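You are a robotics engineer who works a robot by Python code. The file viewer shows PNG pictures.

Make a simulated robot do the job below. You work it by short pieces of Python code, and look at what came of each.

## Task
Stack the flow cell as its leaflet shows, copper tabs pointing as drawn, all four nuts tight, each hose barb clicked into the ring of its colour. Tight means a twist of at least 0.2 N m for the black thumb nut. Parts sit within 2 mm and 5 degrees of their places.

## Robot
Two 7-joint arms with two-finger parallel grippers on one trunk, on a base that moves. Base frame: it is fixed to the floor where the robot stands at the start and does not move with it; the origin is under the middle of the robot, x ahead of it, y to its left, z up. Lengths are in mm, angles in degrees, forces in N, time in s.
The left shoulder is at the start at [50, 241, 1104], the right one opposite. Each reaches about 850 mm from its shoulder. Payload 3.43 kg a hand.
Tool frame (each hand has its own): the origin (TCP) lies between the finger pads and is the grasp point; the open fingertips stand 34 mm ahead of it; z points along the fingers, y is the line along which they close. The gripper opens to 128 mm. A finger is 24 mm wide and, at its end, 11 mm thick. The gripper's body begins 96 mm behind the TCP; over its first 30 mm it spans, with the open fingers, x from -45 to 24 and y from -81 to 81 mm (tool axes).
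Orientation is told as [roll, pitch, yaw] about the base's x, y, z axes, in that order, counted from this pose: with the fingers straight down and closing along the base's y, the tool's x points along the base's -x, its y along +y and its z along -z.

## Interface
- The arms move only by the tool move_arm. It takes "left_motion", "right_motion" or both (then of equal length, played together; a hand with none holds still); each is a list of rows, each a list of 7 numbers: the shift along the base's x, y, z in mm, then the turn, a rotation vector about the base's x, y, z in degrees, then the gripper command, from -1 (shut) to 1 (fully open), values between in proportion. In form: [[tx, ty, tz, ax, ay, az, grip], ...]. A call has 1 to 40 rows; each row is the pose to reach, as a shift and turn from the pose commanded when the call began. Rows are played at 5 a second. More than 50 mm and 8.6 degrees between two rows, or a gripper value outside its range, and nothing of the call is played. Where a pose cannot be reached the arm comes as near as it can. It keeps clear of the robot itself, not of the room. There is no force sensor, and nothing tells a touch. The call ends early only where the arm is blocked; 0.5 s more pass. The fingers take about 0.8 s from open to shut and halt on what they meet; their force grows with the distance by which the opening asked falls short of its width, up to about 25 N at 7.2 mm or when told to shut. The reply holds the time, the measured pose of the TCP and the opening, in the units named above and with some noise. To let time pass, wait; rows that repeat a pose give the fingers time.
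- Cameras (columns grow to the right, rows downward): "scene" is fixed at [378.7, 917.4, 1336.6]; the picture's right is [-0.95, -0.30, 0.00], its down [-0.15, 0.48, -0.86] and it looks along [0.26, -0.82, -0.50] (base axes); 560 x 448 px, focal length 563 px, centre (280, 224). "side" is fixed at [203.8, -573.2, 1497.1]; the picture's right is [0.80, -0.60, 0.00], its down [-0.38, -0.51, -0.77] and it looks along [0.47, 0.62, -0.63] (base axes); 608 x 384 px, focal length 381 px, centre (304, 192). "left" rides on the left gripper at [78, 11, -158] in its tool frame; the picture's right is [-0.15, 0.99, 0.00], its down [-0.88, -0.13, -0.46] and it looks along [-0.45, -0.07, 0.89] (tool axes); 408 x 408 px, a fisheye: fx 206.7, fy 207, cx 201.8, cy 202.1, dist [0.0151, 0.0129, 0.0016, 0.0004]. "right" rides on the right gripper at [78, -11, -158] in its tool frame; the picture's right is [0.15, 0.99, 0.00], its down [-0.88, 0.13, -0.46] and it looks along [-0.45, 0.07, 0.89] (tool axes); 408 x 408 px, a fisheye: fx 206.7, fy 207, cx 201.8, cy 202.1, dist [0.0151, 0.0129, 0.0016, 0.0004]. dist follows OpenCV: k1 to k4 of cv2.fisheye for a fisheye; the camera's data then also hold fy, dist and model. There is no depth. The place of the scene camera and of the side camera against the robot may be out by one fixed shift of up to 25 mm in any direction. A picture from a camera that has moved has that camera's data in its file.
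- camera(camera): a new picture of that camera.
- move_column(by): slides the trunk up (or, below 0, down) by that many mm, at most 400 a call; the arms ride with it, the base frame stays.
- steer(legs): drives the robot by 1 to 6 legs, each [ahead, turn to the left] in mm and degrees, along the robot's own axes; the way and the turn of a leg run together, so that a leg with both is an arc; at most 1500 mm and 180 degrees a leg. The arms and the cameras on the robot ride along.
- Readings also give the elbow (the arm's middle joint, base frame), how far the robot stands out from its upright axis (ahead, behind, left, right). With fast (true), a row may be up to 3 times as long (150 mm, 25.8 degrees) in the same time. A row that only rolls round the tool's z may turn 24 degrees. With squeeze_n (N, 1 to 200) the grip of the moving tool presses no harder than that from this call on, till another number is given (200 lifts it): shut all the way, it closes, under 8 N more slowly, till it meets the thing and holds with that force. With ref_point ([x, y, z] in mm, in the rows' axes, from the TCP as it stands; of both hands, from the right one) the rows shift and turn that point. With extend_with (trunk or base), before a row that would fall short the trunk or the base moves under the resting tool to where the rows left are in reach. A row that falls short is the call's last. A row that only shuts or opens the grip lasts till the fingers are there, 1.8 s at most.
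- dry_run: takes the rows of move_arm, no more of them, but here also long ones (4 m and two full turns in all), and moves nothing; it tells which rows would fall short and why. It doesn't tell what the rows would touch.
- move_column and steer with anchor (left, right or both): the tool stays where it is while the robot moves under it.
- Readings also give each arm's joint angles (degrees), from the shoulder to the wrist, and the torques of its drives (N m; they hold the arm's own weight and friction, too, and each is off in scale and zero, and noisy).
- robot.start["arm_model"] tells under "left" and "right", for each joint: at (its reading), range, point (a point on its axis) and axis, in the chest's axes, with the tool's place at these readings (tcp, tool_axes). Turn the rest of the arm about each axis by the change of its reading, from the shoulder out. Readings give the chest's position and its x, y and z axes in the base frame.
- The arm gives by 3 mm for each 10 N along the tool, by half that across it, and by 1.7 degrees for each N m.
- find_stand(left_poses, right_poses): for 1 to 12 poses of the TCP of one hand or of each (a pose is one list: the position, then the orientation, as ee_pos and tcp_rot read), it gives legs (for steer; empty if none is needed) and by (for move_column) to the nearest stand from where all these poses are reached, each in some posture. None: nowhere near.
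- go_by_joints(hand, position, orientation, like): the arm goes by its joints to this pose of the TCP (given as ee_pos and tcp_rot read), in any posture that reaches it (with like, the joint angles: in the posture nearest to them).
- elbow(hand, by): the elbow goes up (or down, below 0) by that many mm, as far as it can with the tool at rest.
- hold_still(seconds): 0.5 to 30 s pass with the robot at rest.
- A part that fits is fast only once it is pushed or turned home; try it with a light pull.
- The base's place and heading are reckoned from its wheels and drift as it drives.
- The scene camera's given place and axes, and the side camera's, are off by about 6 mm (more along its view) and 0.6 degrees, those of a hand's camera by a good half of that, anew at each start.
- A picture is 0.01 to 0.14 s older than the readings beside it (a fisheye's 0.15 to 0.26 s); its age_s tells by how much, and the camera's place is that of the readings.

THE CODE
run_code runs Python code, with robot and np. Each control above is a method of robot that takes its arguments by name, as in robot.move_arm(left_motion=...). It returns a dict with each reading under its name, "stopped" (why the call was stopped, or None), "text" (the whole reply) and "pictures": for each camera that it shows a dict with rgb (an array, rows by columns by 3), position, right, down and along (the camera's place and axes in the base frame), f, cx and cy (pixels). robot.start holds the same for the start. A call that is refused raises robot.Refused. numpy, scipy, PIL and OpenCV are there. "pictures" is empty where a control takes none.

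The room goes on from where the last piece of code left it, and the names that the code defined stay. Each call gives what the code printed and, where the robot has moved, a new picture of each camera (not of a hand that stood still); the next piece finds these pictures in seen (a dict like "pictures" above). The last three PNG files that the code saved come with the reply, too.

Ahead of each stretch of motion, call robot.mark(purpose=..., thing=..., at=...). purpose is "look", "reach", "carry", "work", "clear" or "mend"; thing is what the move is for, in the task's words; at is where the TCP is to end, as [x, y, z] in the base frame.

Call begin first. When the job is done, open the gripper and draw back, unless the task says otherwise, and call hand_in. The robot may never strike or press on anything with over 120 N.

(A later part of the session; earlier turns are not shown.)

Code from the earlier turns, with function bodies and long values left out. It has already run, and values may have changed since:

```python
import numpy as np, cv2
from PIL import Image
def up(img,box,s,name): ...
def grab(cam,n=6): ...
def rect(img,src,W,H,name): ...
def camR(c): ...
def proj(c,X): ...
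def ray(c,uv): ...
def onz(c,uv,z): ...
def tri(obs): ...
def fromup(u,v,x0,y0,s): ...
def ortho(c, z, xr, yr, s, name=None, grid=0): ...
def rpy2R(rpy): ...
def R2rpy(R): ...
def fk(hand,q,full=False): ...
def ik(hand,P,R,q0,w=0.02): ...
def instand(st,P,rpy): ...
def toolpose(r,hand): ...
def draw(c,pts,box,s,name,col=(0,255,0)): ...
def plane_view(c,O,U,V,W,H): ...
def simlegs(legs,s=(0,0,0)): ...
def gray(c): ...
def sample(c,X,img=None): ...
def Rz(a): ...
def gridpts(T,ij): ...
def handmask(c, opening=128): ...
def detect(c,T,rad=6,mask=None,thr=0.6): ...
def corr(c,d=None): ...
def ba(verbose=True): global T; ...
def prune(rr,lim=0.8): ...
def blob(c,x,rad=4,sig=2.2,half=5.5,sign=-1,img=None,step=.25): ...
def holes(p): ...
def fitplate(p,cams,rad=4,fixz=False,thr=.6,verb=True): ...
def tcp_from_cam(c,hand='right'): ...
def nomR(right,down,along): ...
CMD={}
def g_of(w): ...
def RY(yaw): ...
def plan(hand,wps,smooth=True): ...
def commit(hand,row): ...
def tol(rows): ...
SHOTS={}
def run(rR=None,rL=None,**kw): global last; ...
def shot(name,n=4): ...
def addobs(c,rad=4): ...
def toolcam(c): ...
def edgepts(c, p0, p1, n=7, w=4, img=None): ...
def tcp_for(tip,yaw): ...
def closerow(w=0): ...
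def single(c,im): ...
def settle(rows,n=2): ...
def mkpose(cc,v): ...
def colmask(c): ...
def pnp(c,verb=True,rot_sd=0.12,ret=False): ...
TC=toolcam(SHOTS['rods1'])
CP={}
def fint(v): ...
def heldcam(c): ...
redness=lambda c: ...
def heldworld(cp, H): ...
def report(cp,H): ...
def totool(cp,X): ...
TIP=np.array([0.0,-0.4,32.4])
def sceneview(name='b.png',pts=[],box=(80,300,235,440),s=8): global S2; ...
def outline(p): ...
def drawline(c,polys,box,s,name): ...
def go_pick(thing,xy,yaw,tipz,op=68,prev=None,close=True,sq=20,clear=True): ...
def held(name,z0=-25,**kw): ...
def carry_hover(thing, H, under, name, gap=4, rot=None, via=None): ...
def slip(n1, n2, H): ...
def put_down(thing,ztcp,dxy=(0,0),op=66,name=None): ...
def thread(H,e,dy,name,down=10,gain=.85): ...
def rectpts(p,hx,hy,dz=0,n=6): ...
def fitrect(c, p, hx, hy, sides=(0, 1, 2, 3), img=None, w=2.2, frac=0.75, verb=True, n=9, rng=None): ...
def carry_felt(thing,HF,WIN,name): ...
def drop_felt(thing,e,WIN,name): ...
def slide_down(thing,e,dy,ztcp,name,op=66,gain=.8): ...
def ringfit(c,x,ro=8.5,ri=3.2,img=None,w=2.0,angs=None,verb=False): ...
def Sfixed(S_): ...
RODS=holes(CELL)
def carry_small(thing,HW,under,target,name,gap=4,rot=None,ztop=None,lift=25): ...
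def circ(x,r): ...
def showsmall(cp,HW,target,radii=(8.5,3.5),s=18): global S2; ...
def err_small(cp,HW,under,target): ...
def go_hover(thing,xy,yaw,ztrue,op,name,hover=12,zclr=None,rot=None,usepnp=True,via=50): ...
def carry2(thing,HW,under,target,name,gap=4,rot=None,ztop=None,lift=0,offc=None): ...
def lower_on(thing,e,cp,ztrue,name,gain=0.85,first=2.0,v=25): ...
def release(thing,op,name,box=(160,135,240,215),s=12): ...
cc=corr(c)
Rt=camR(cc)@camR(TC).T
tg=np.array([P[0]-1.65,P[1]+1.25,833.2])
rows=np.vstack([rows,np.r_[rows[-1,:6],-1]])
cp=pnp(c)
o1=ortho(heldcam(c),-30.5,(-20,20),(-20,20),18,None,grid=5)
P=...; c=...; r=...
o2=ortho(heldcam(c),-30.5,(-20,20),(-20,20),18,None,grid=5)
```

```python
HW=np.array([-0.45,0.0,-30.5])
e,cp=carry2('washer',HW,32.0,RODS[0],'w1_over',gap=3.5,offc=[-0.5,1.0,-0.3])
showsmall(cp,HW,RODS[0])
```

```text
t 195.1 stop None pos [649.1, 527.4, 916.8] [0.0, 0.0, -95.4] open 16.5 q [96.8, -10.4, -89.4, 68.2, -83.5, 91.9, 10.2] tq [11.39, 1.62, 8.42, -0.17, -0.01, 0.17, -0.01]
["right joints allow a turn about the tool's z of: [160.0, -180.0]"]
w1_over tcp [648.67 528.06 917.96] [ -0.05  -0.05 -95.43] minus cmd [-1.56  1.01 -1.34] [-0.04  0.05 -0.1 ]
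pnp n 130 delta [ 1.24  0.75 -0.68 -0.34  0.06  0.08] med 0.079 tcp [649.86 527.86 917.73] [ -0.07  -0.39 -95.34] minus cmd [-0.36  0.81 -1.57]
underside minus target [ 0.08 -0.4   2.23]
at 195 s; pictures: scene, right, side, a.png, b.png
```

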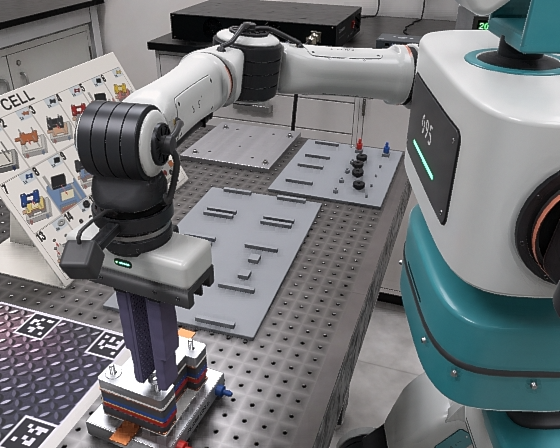

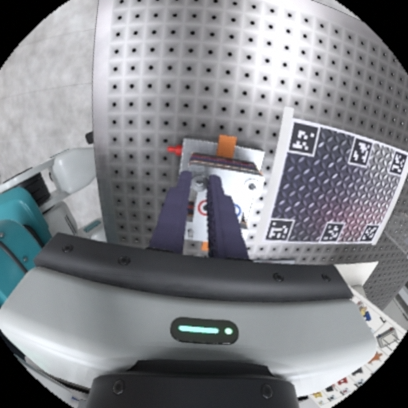

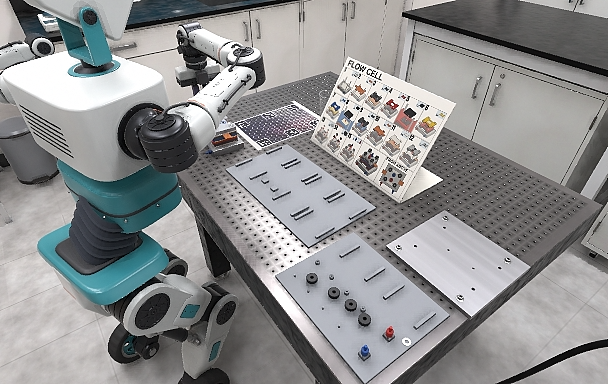

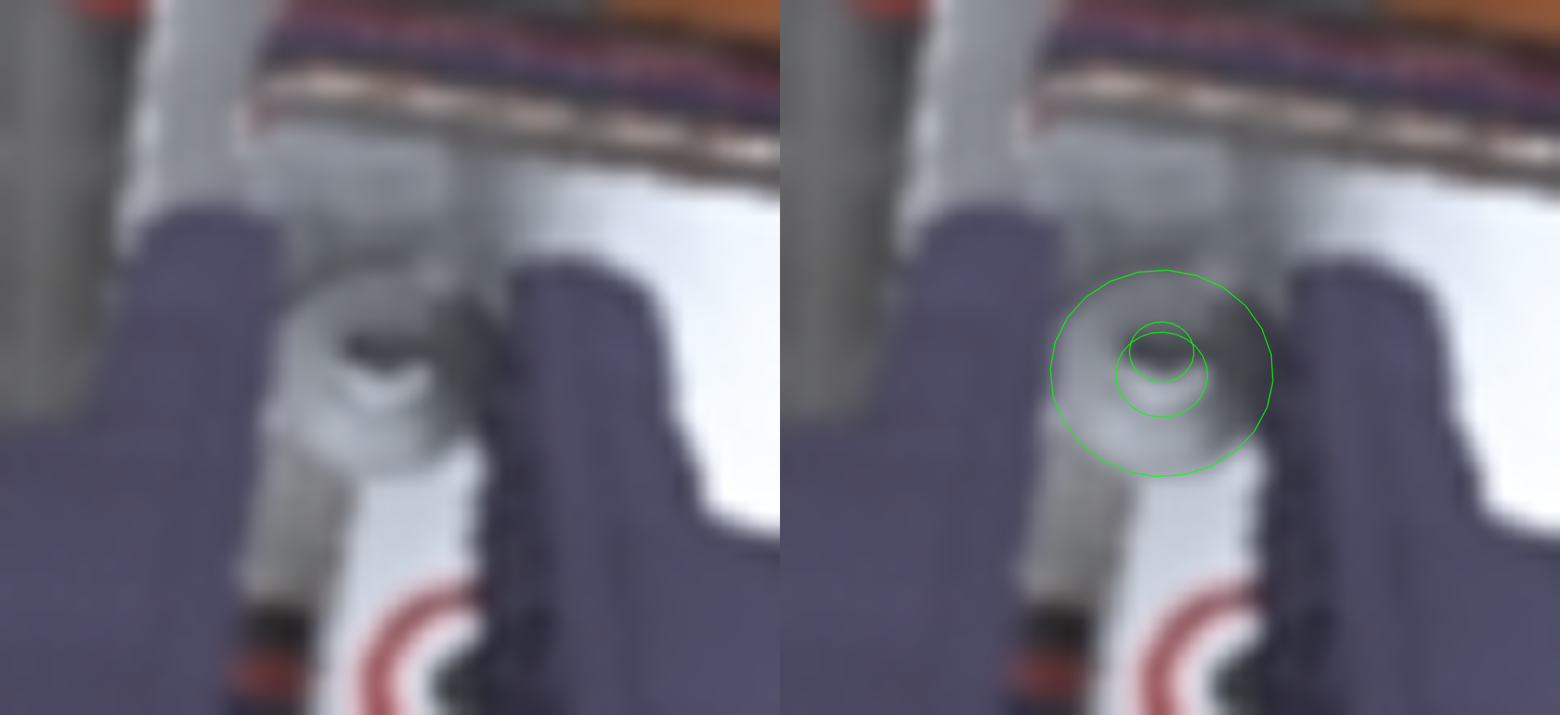

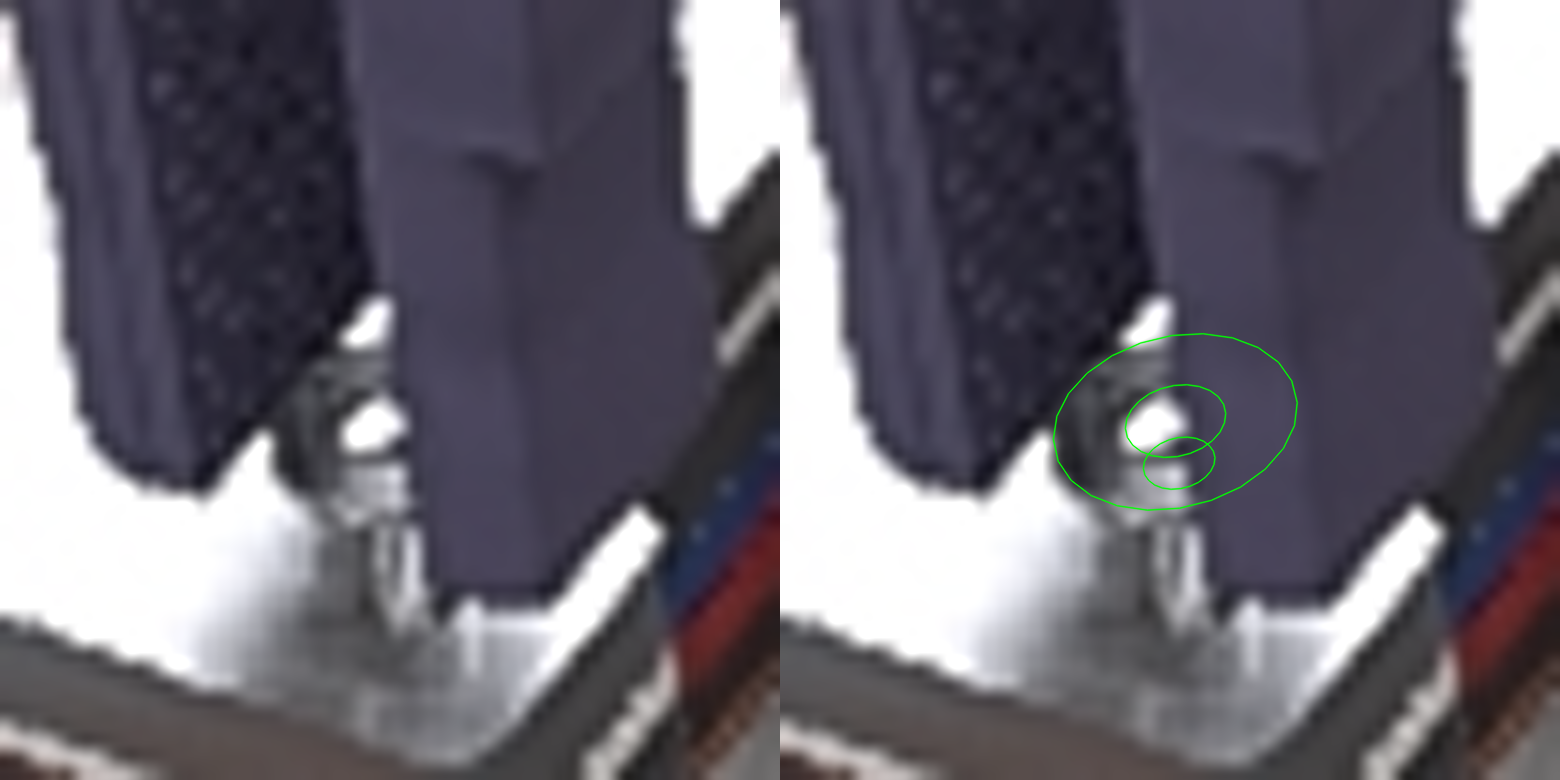

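```python
cp=lower_on('washer',e,cp,903.5,'w1_down',first=1.0)
e=err_small(cp,HW,32,RODS[0]); showsmall(cp,HW,RODS[0])
```

```text
t 197.0 stop None pos [649.5, 526.3, 903.9] [0.1, 0.0, -95.4] open 16.5 q [95.5, -10.3, -90.5, 68.8, -84.5, 90.6, 10.6] tq [11.12, 1.31, 8.38, -0.16, 0.13, 0.11, -0.07]
["right joints allow a turn about the tool's z of: [160.0, -180.0]"]
w1_down tcp [647.72 528.91 903.04] [  0.12  -0.01 -95.45] minus cmd [-2.44  1.52 -1.01] [-0.02 -0.12 -0.12]
pnp n 122 delta [ 2.14 -0.23  0.59 -0.29  0.14  0.11] med 0.097 tcp [649.6  527.88 904.02] [  0.01  -0.32 -95.34] minus cmd [-0.56  0.48 -0.03]
underside minus target [ -0.14  -0.35 -11.48]
at 197 s; pictures: scene, right, side, a.png, b.png
```

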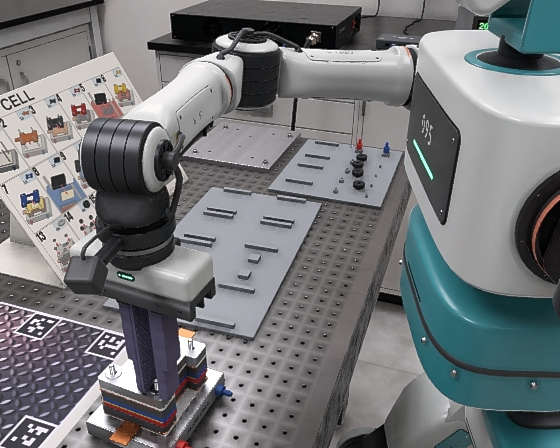

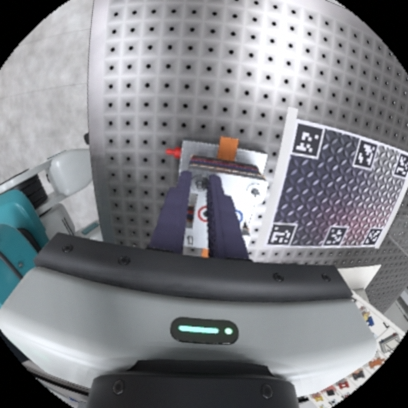

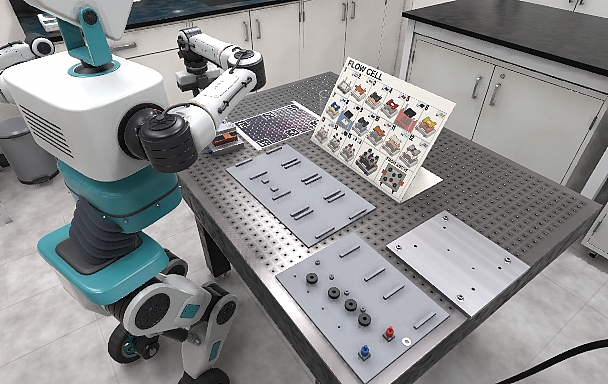

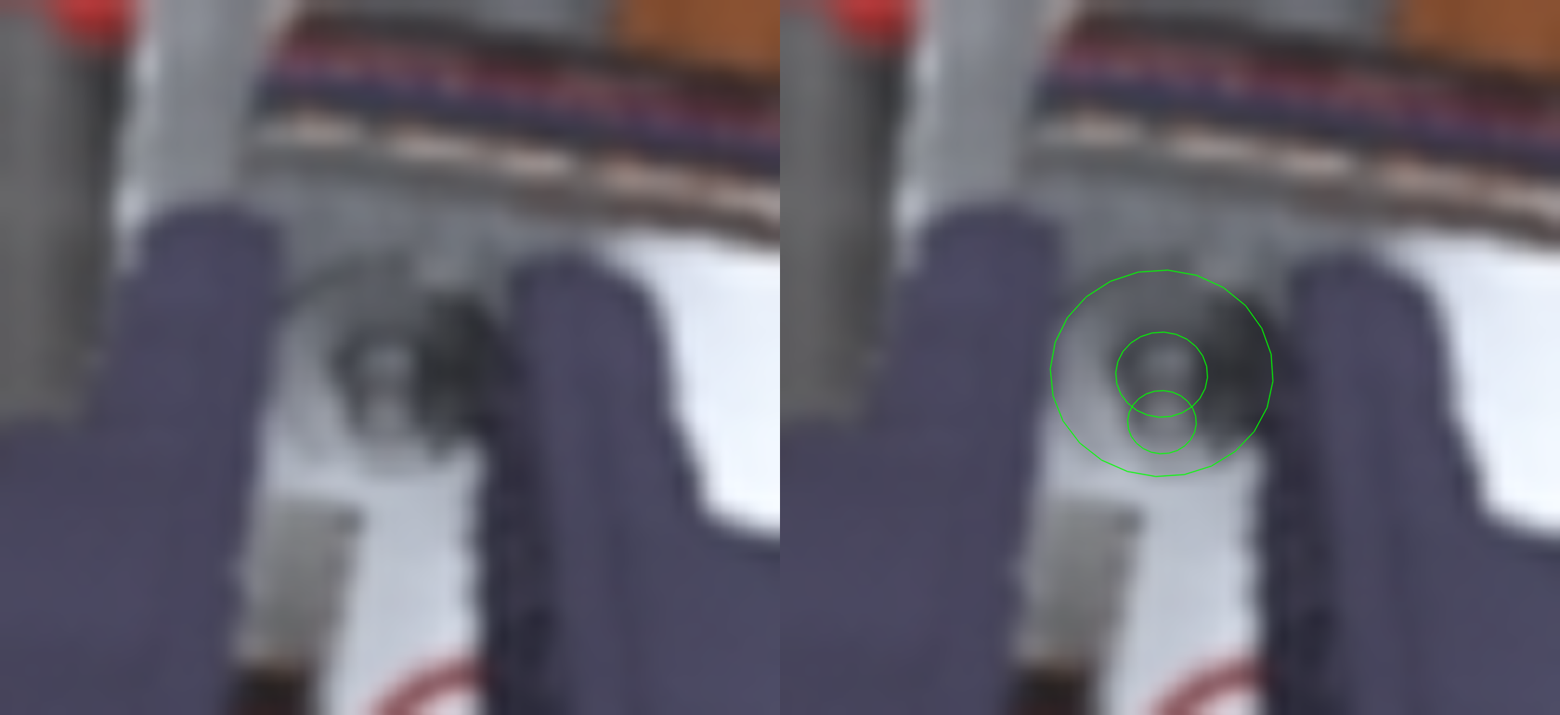

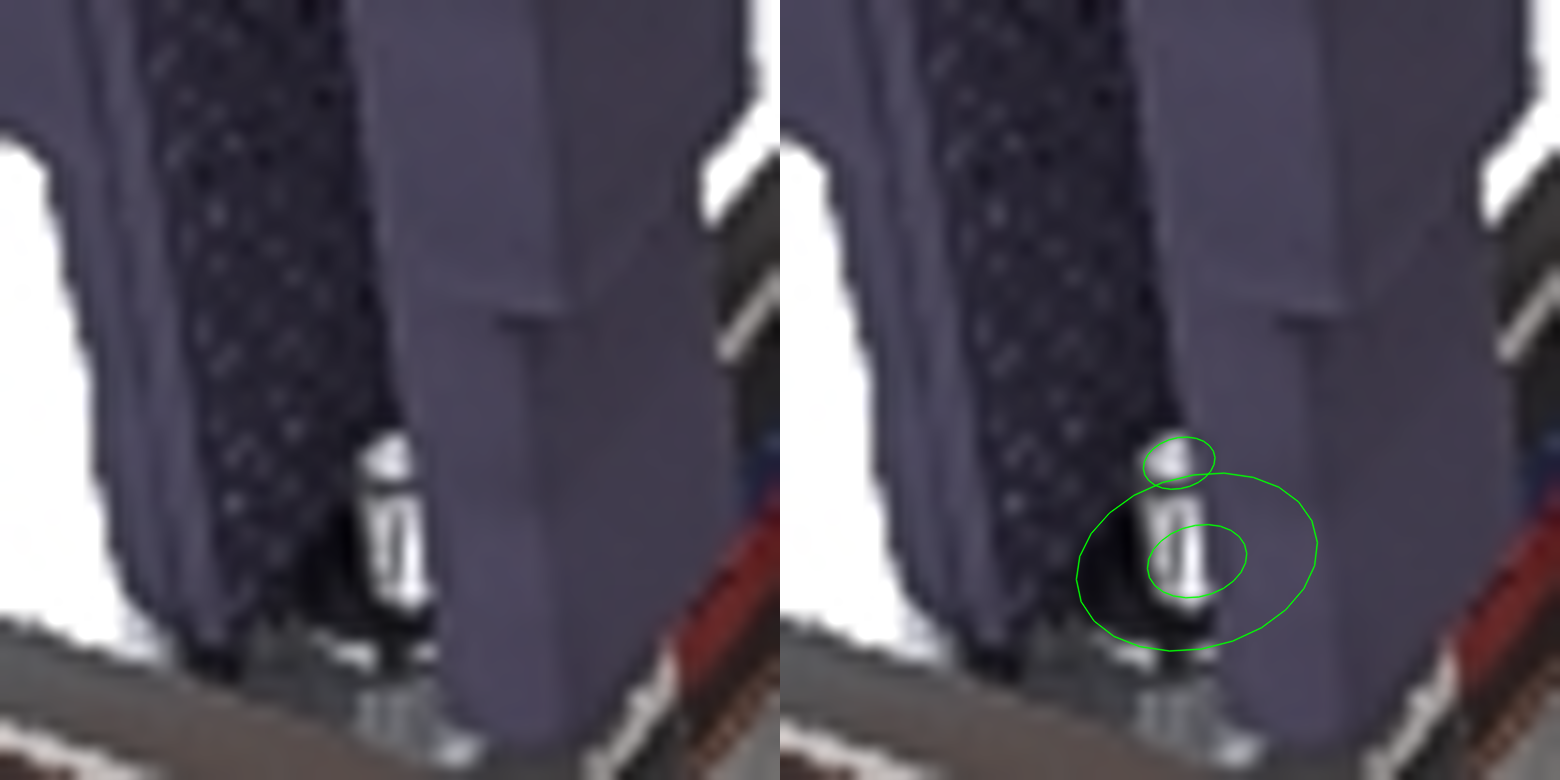

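```python
cp=release('washer',26,'w1_rel')
import shutil; shutil.copy('b.png','c.png')
tg,cp=go_hover('washer',(609.2,-391.0),-90,832.0,26,'w4_hover',hover=13,via=62)
x,ro=ringfit(cp,[609.2,-391,800.8],verb=True)
ortho(cp,800.8,(510,640),(-420,-290),8,'a.png',grid=10); print('midline',cp['tcp']+cp['Rt']@TIP)
```

```text
t 197.8 stop None pos [649.4, 526.3, 903.9] [0.1, 0.0, -95.4] open 26.3 q [95.6, -10.3, -90.5, 68.8, -84.5, 90.6, 10.6] tq [11.3, 1.16, 8.31, -0.44, -0.02, 0.15, -0.07]
["right joints allow a turn about the tool's z of: [160.0, -180.0]"]
w1_rel tcp [647.62 528.91 903.04] [  0.12  -0.01 -95.44] minus cmd [-2.54  1.52 -1.01] [-0.03 -0.12 -0.11]
pnp n 120 delta [ 1.64 -0.38 -0.18 -0.3   0.09  0.07] med 0.078 tcp [649.11 527.7  903.26] [  0.06  -0.32 -95.37] minus cmd [-1.05  0.31 -0.79]
t 203.7 stop None pos [610.2, -392.3, 846.5] [0.1, 0.2, -90.0] open 26.3 q [95.8, 116.8, -95.2, 73.0, -92.3, 89.2, -117.5] tq [-0.73, -2.52, 8.52, 0.62, 0.02, 0.13, -0.05]
["right joints allow a turn about the tool's z of: [290.0, -50.0]"]
w4_hover tcp [ 608.59 -391.88  845.06] [  0.02   0.25 -89.91] minus cmd [-3.01 -0.48 -1.34] [ 0.25 -0.02  0.09]
pnp failed too many indices for array: array is 1-dimensional, but 2 were indexed
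ring [ 608.75 -389.13  800.8 ] 8.5 med 0.12
midline [ 608.2  -391.74  812.66]
at 204 s; pictures: scene, right, side, b.png, c.png, a.png
```

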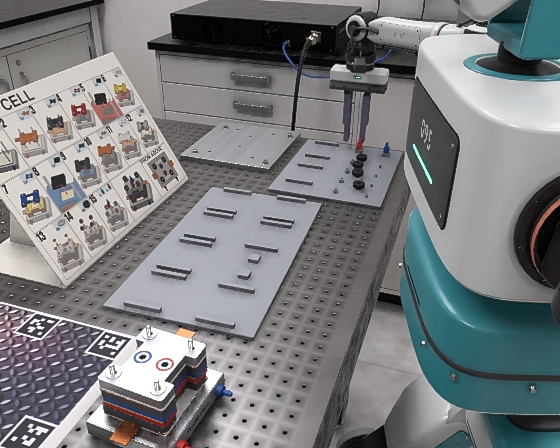

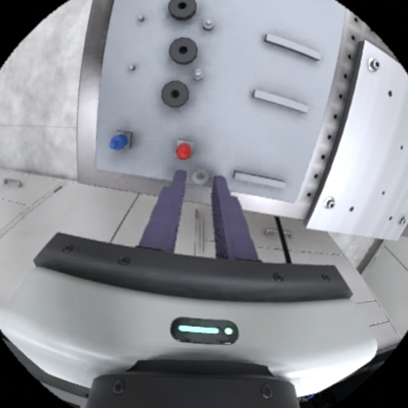

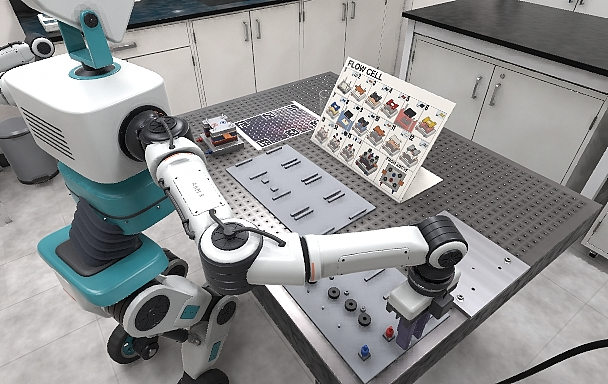

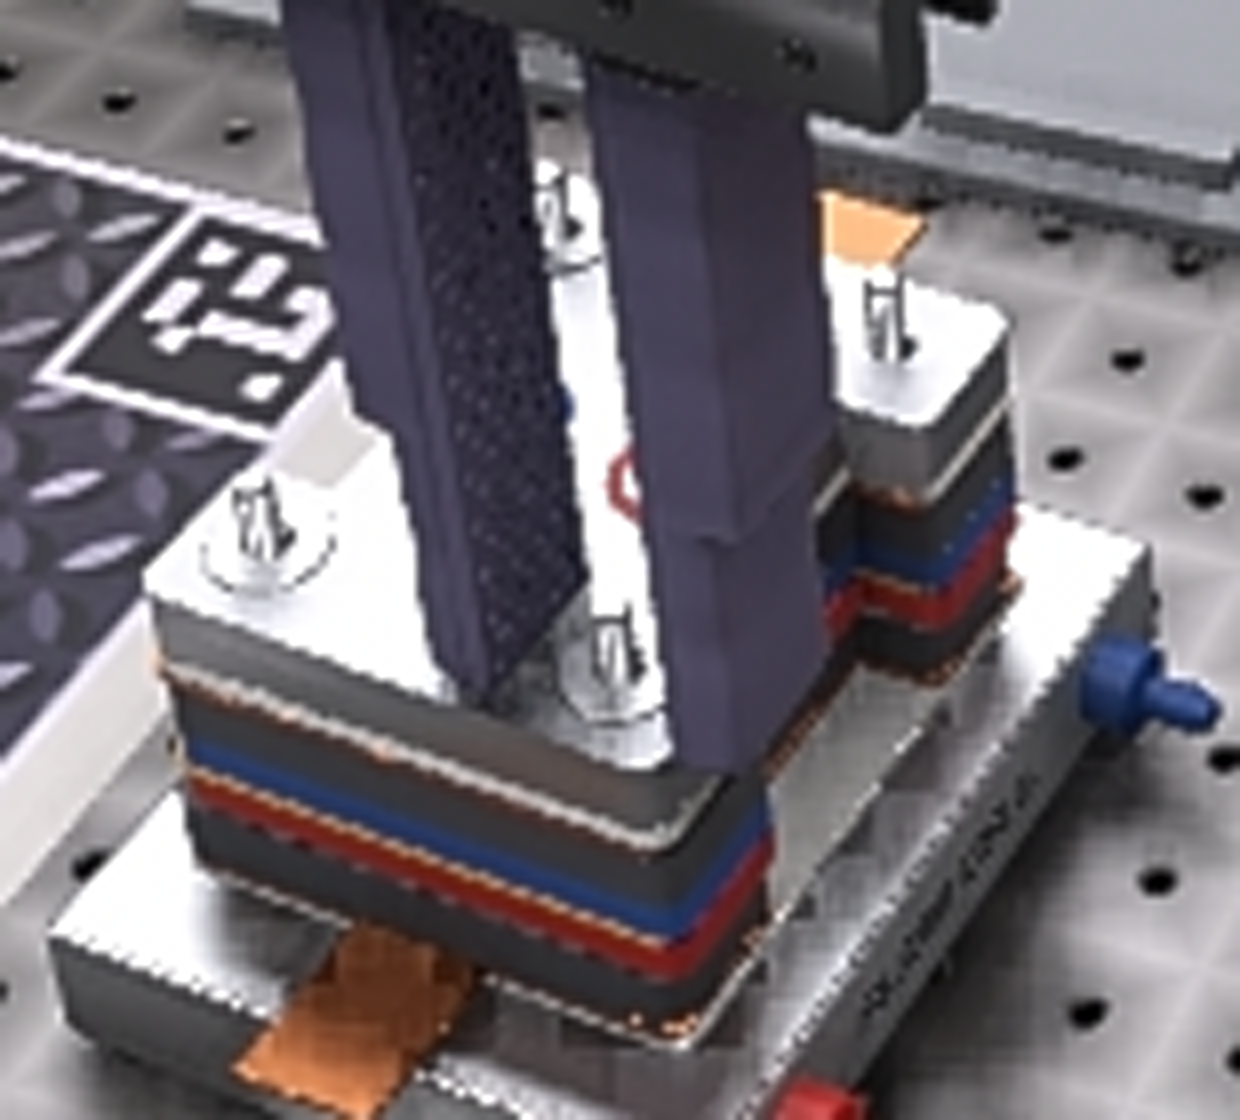

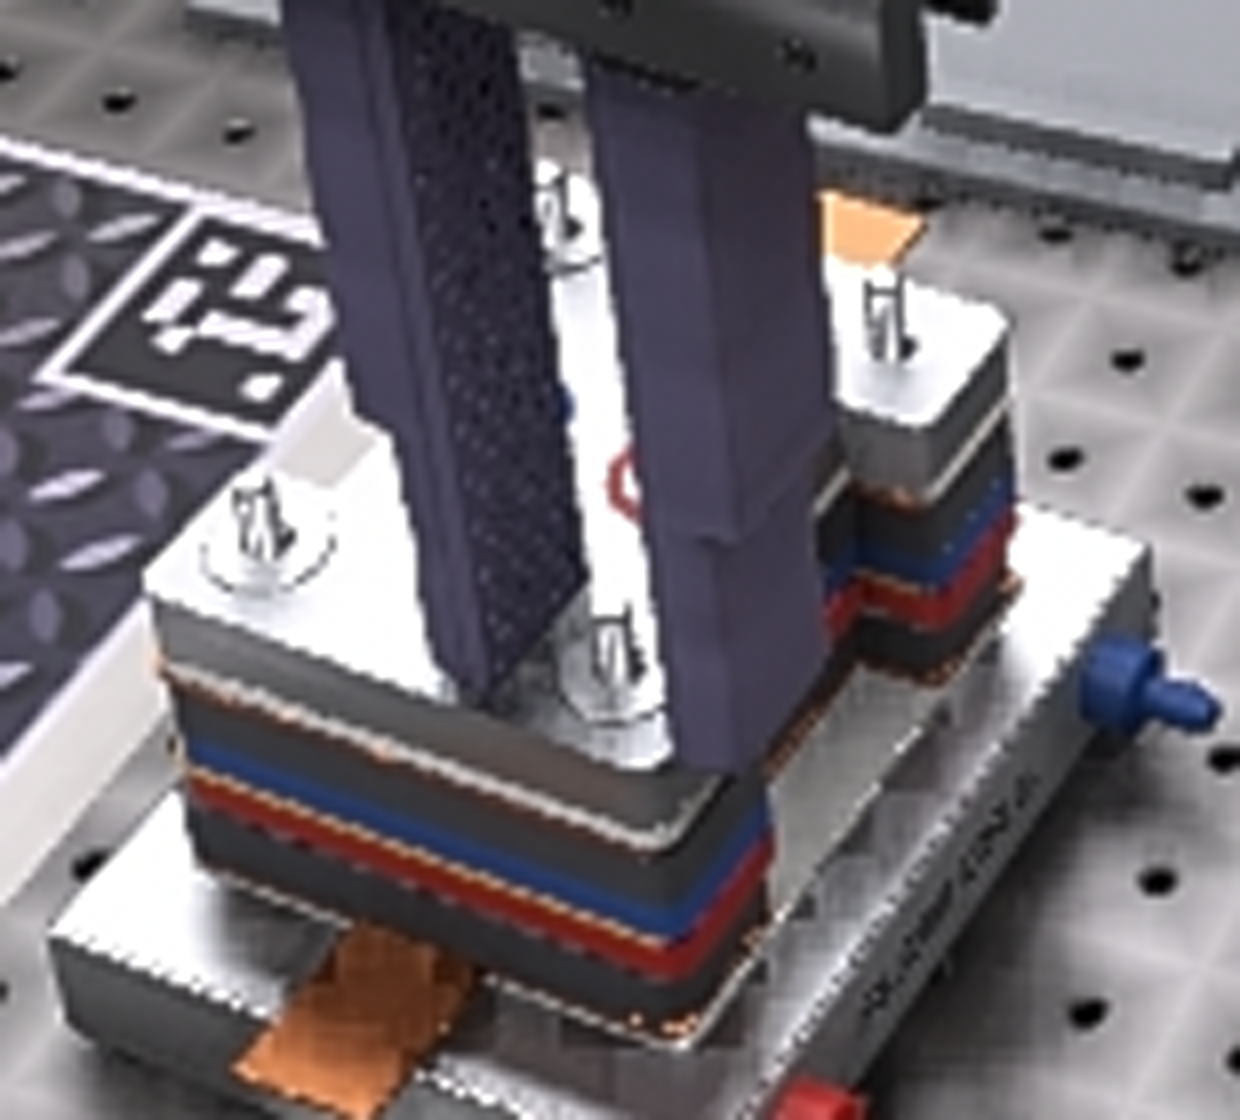

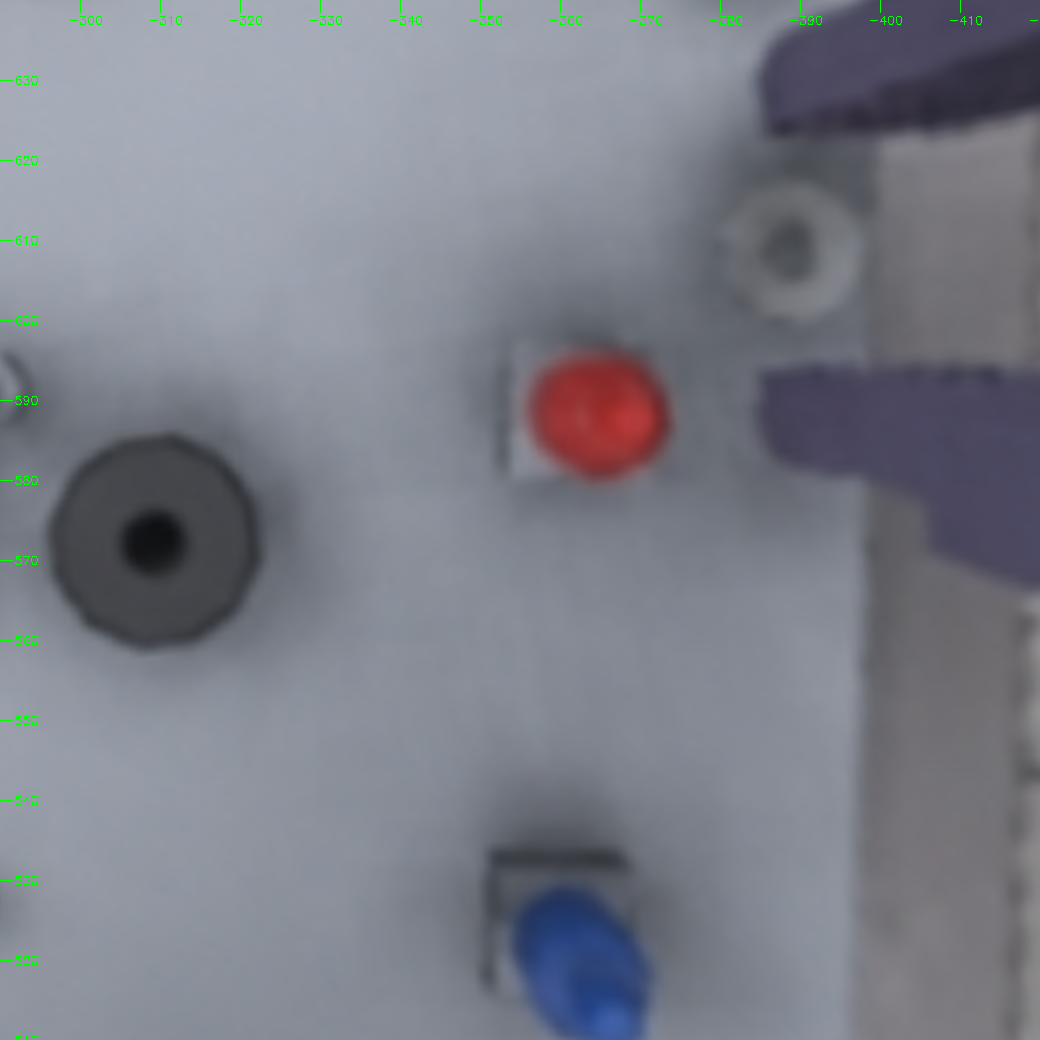

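```python
P=CMD['right'][0]; tg=np.array([P[0]+0.5,P[1]+2.1,833.0])
robot.mark(purpose='reach',thing='washer',at=tg.tolist())
rows=plan('right',[(tg+[0,0,3],None,None,45),(tg,None,None,15)])
rows=np.vstack([rows,np.r_[rows[-1,:6],-1]])
r=run(rows,squeeze_n=12)
c=shot('w4_grip')
o1=ortho(heldcam(c),-30.5,(-20,20),(-20,20),18,None,grid=5)
if 14<r['right_opening']<18.5:
    P=CMD['right'][0]
    robot.mark(purpose='carry',thing='washer',at=[642.8,458.4,905])
    r=run(settle(plan('right',[(P+[0,0,4],None,None,20),(P+[0,0,45],None,None,80)]),0))
    c=shot('w4_lift',6)
o2=ortho(heldcam(c),-30.5,(-20,20),(-20,20),18,None,grid=5)
Image.fromarray(np.hstack([o1,o2])).save('a.png')
```

```text
t 206.4 stop None pos [611.6, -388.3, 833.1] [0.1, 0.2, -90.0] open 15.9 q [95.9, 116.7, -97.7, 73.5, -91.6, 86.9, -116.9] tq [-1.28, -1.99, 8.78, 0.84, -0.01, 0.2, -0.02]
["right joints allow a turn about the tool's z of: [290.0, -50.0]"]
w4_grip tcp [ 609.74 -387.58  833.71] [  0.08   0.15 -89.98] minus cmd [-2.36  1.72  0.71] [ 0.15 -0.08  0.02]
t 208.1 stop None pos [610.8, -390.4, 878.9] [0.1, 0.2, -90.0] open 15.9 q [97.2, 116.8, -90.6, 73.9, -94.5, 94.7, -116.9] tq [-1.41, -2.35, 8.78, 1.36, -0.03, 0.1, 0.02]
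["right joints allow a turn about the tool's z of: [290.0, -50.0]"]
w4_lift tcp [ 610.32 -388.47  877.54] [  0.22   0.23 -90.  ] minus cmd [-1.78  0.83 -0.46] [ 0.23 -0.22 -0.  ]
at 208 s; pictures: scene, right, side, a.png
```

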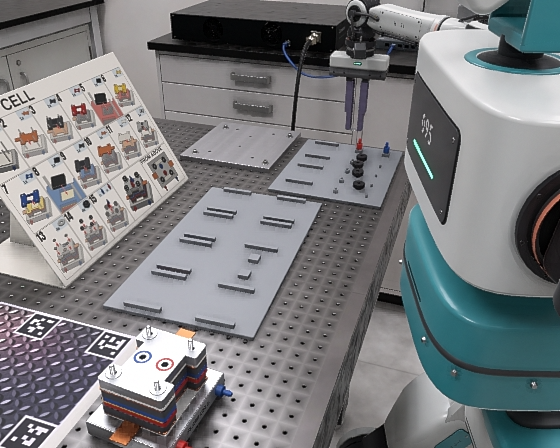

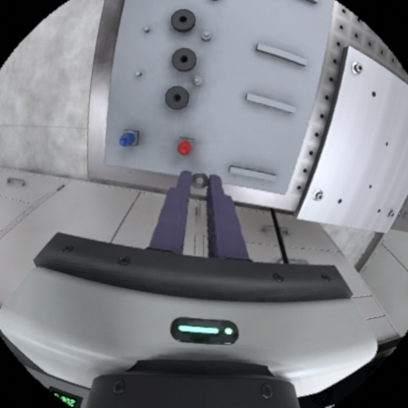

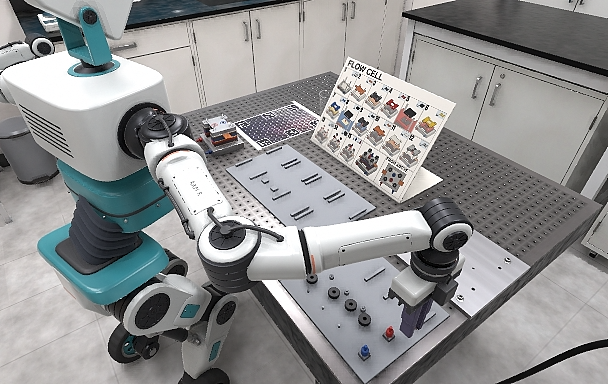

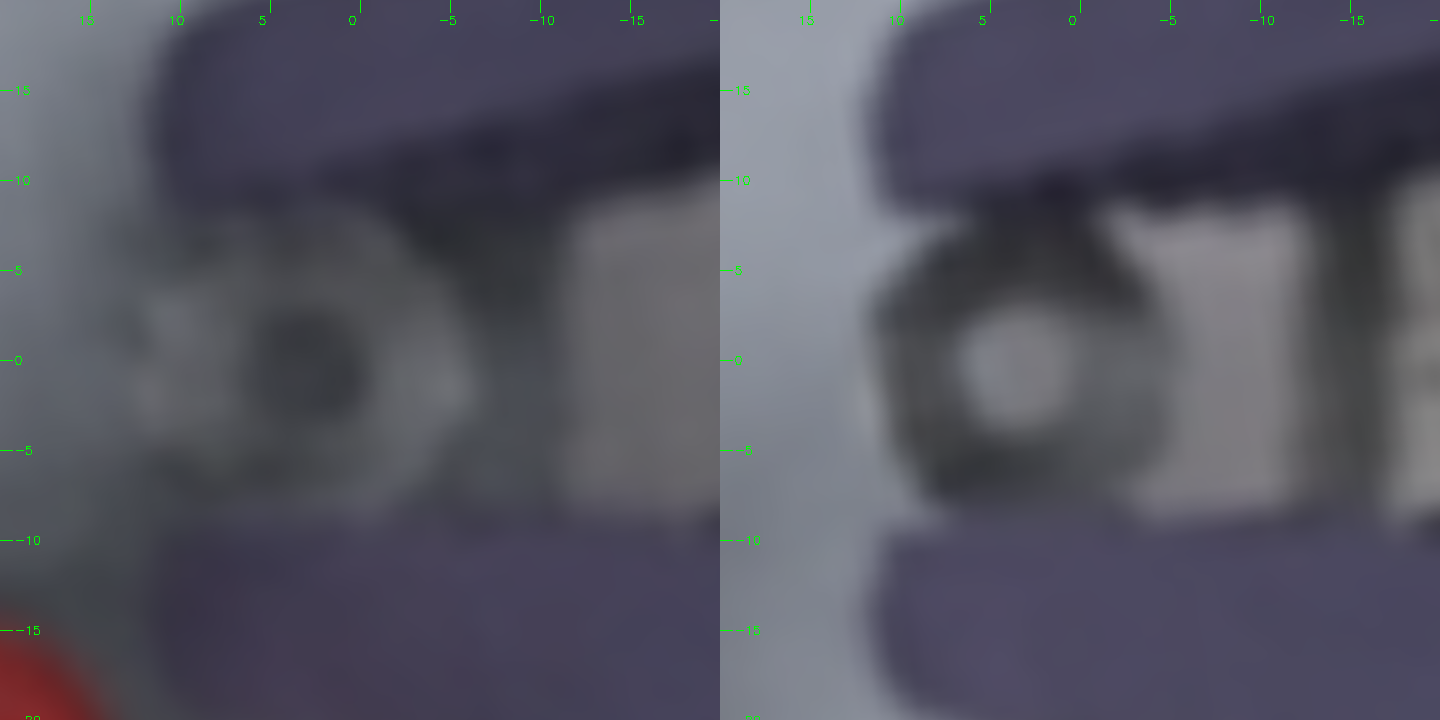

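```python
for k in ['w4_grip','w4_lift']:
    hc=heldcam(SHOTS[k])
    for z in (-30.5,-31.3,-32.3):
        ringfit(hc,[-0.45,3.1+(z+30.5)*.41,z],ro=3.4,w=1.5,verb=True)
for k in ['w1_lift','w3_grip']: ringfit(heldcam(SHOTS[k]),[-0.45,0,-30.5],ro=3.4,w=1.5,verb=True)
HW=np.array([-0.5,2.8,-31.2])
e,cp=carry2('washer',HW,32.7,RODS[3],'w4_over',gap=3.5,offc=[-0.5,1.0,-0.4])
showsmall(cp,HW,RODS[3])
```

```text
ring [ -0.42   3.06 -30.5 ] 3.4 med 0.19
ring [ -0.39   2.76 -31.3 ] 3.42 med 0.19
ring [ -0.34   2.37 -32.3 ] 3.44 med 0.19
ring [ -0.37   3.43 -30.5 ] 3.32 med 0.15
ring [ -0.34   3.13 -31.3 ] 3.33 med 0.15
ring [ -0.29   2.75 -32.3 ] 3.35 med 0.15
ring [ -0.44   0.19 -30.5 ] 3.17 med 0.06
ring [ -0.63  -0.04 -30.5 ] 3.44 med 0.1
t 214.1 stop None pos [642.9, 454.2, 918.5] [-0.3, -0.1, -95.5] open 15.9 q [95.6, 3.4, -86.5, 88.7, -84.3, 94.0, 17.3] tq [11.33, 1.57, 9.09, -0.02, 0.0, 0.15, -0.03]
["right joints allow a turn about the tool's z of: [180.0, -190.0]"]
w4_over tcp [642.61 456.   920.58] [  0.    -0.21 -95.46] minus cmd [-0.9   1.44  0.48] [-0.21  0.02 -0.14]
pnp n 96 delta [ 0.68  0.77 -1.98 -0.24  0.24  0.05] med 0.084 tcp [642.69 456.11 918.92] [ -0.22  -0.47 -95.41] minus cmd [-0.83  1.55 -1.18]
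underside minus target [-0.47  0.29  2.7 ]
at 214 s; pictures: scene, right, side, a.png, b.png
```

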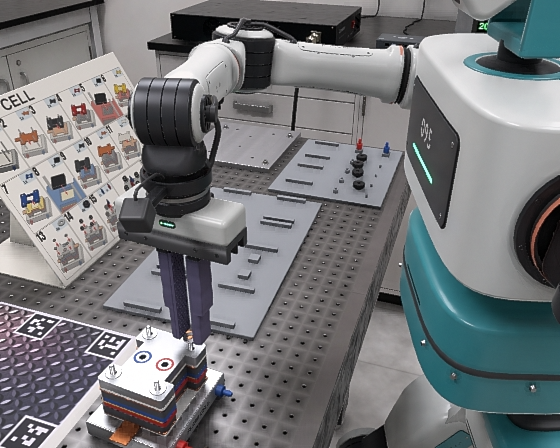

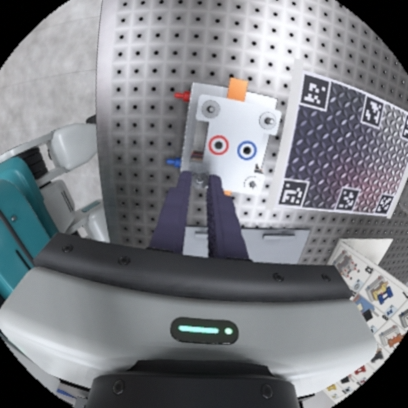

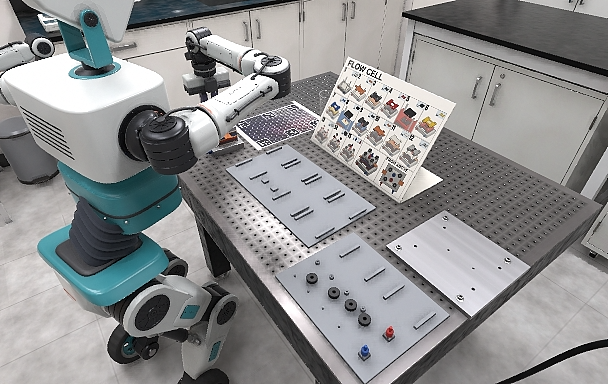

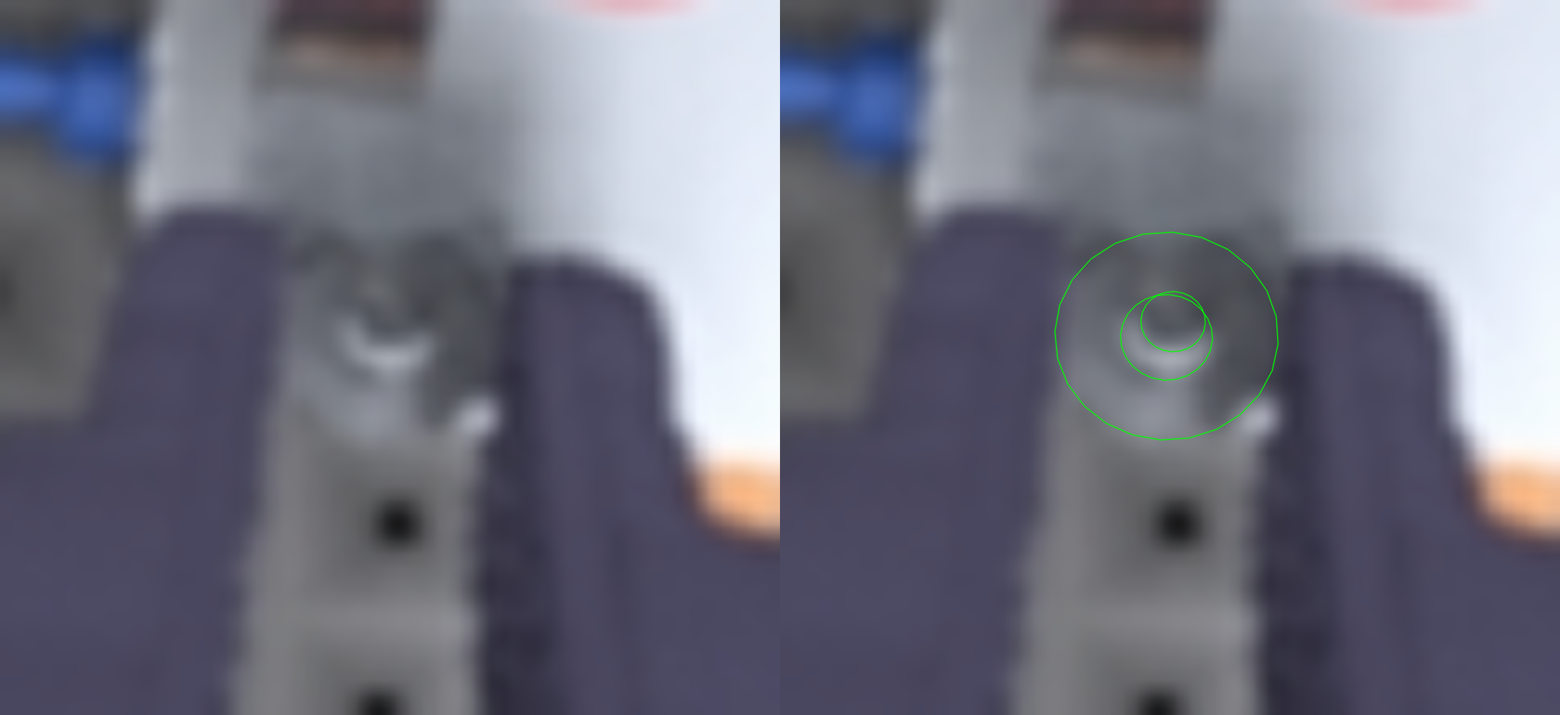

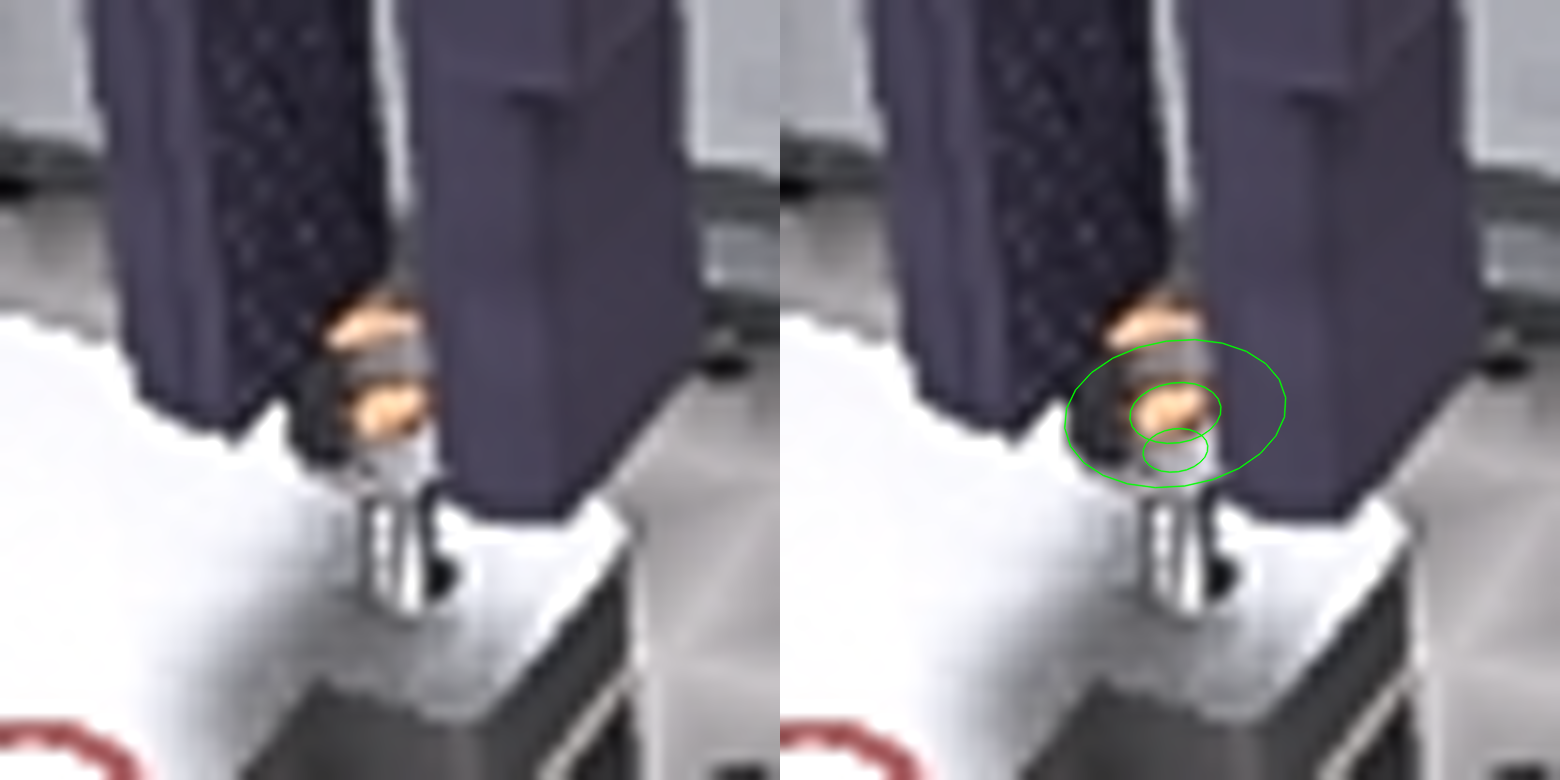

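```python
e2=e.copy(); e2[1]=0.1
cp=lower_on('washer',e2,cp,903.6,'w4_down',first=1.0)
e=err_small(cp,HW,32.7,RODS[3]); showsmall(cp,HW,RODS[3])
```

```text
t 216.1 stop None pos [644.1, 453.8, 903.8] [-0.3, -0.1, -95.4] open 15.9 q [94.2, 3.6, -87.8, 89.2, -85.7, 92.6, 17.3] tq [10.66, 1.53, 8.68, 0.03, -0.1, 0.11, -0.01]
["right joints allow a turn about the tool's z of: [150.0, -190.0]"]
w4_down tcp [645.42 454.7  903.33] [ -0.11  -0.26 -95.51] minus cmd [ 1.51  0.23 -0.82] [-0.24  0.14 -0.18]
pnp n 87 delta [-1.3   1.11  0.1  -0.24  0.23  0.12] med 0.091 tcp [643.65 455.14 903.75] [ -0.31  -0.52 -95.39] minus cmd [-0.26  0.66 -0.4 ]
underside minus target [  0.44  -0.7  -12.47]
at 216 s; pictures: scene, right, side, a.png, b.png
```

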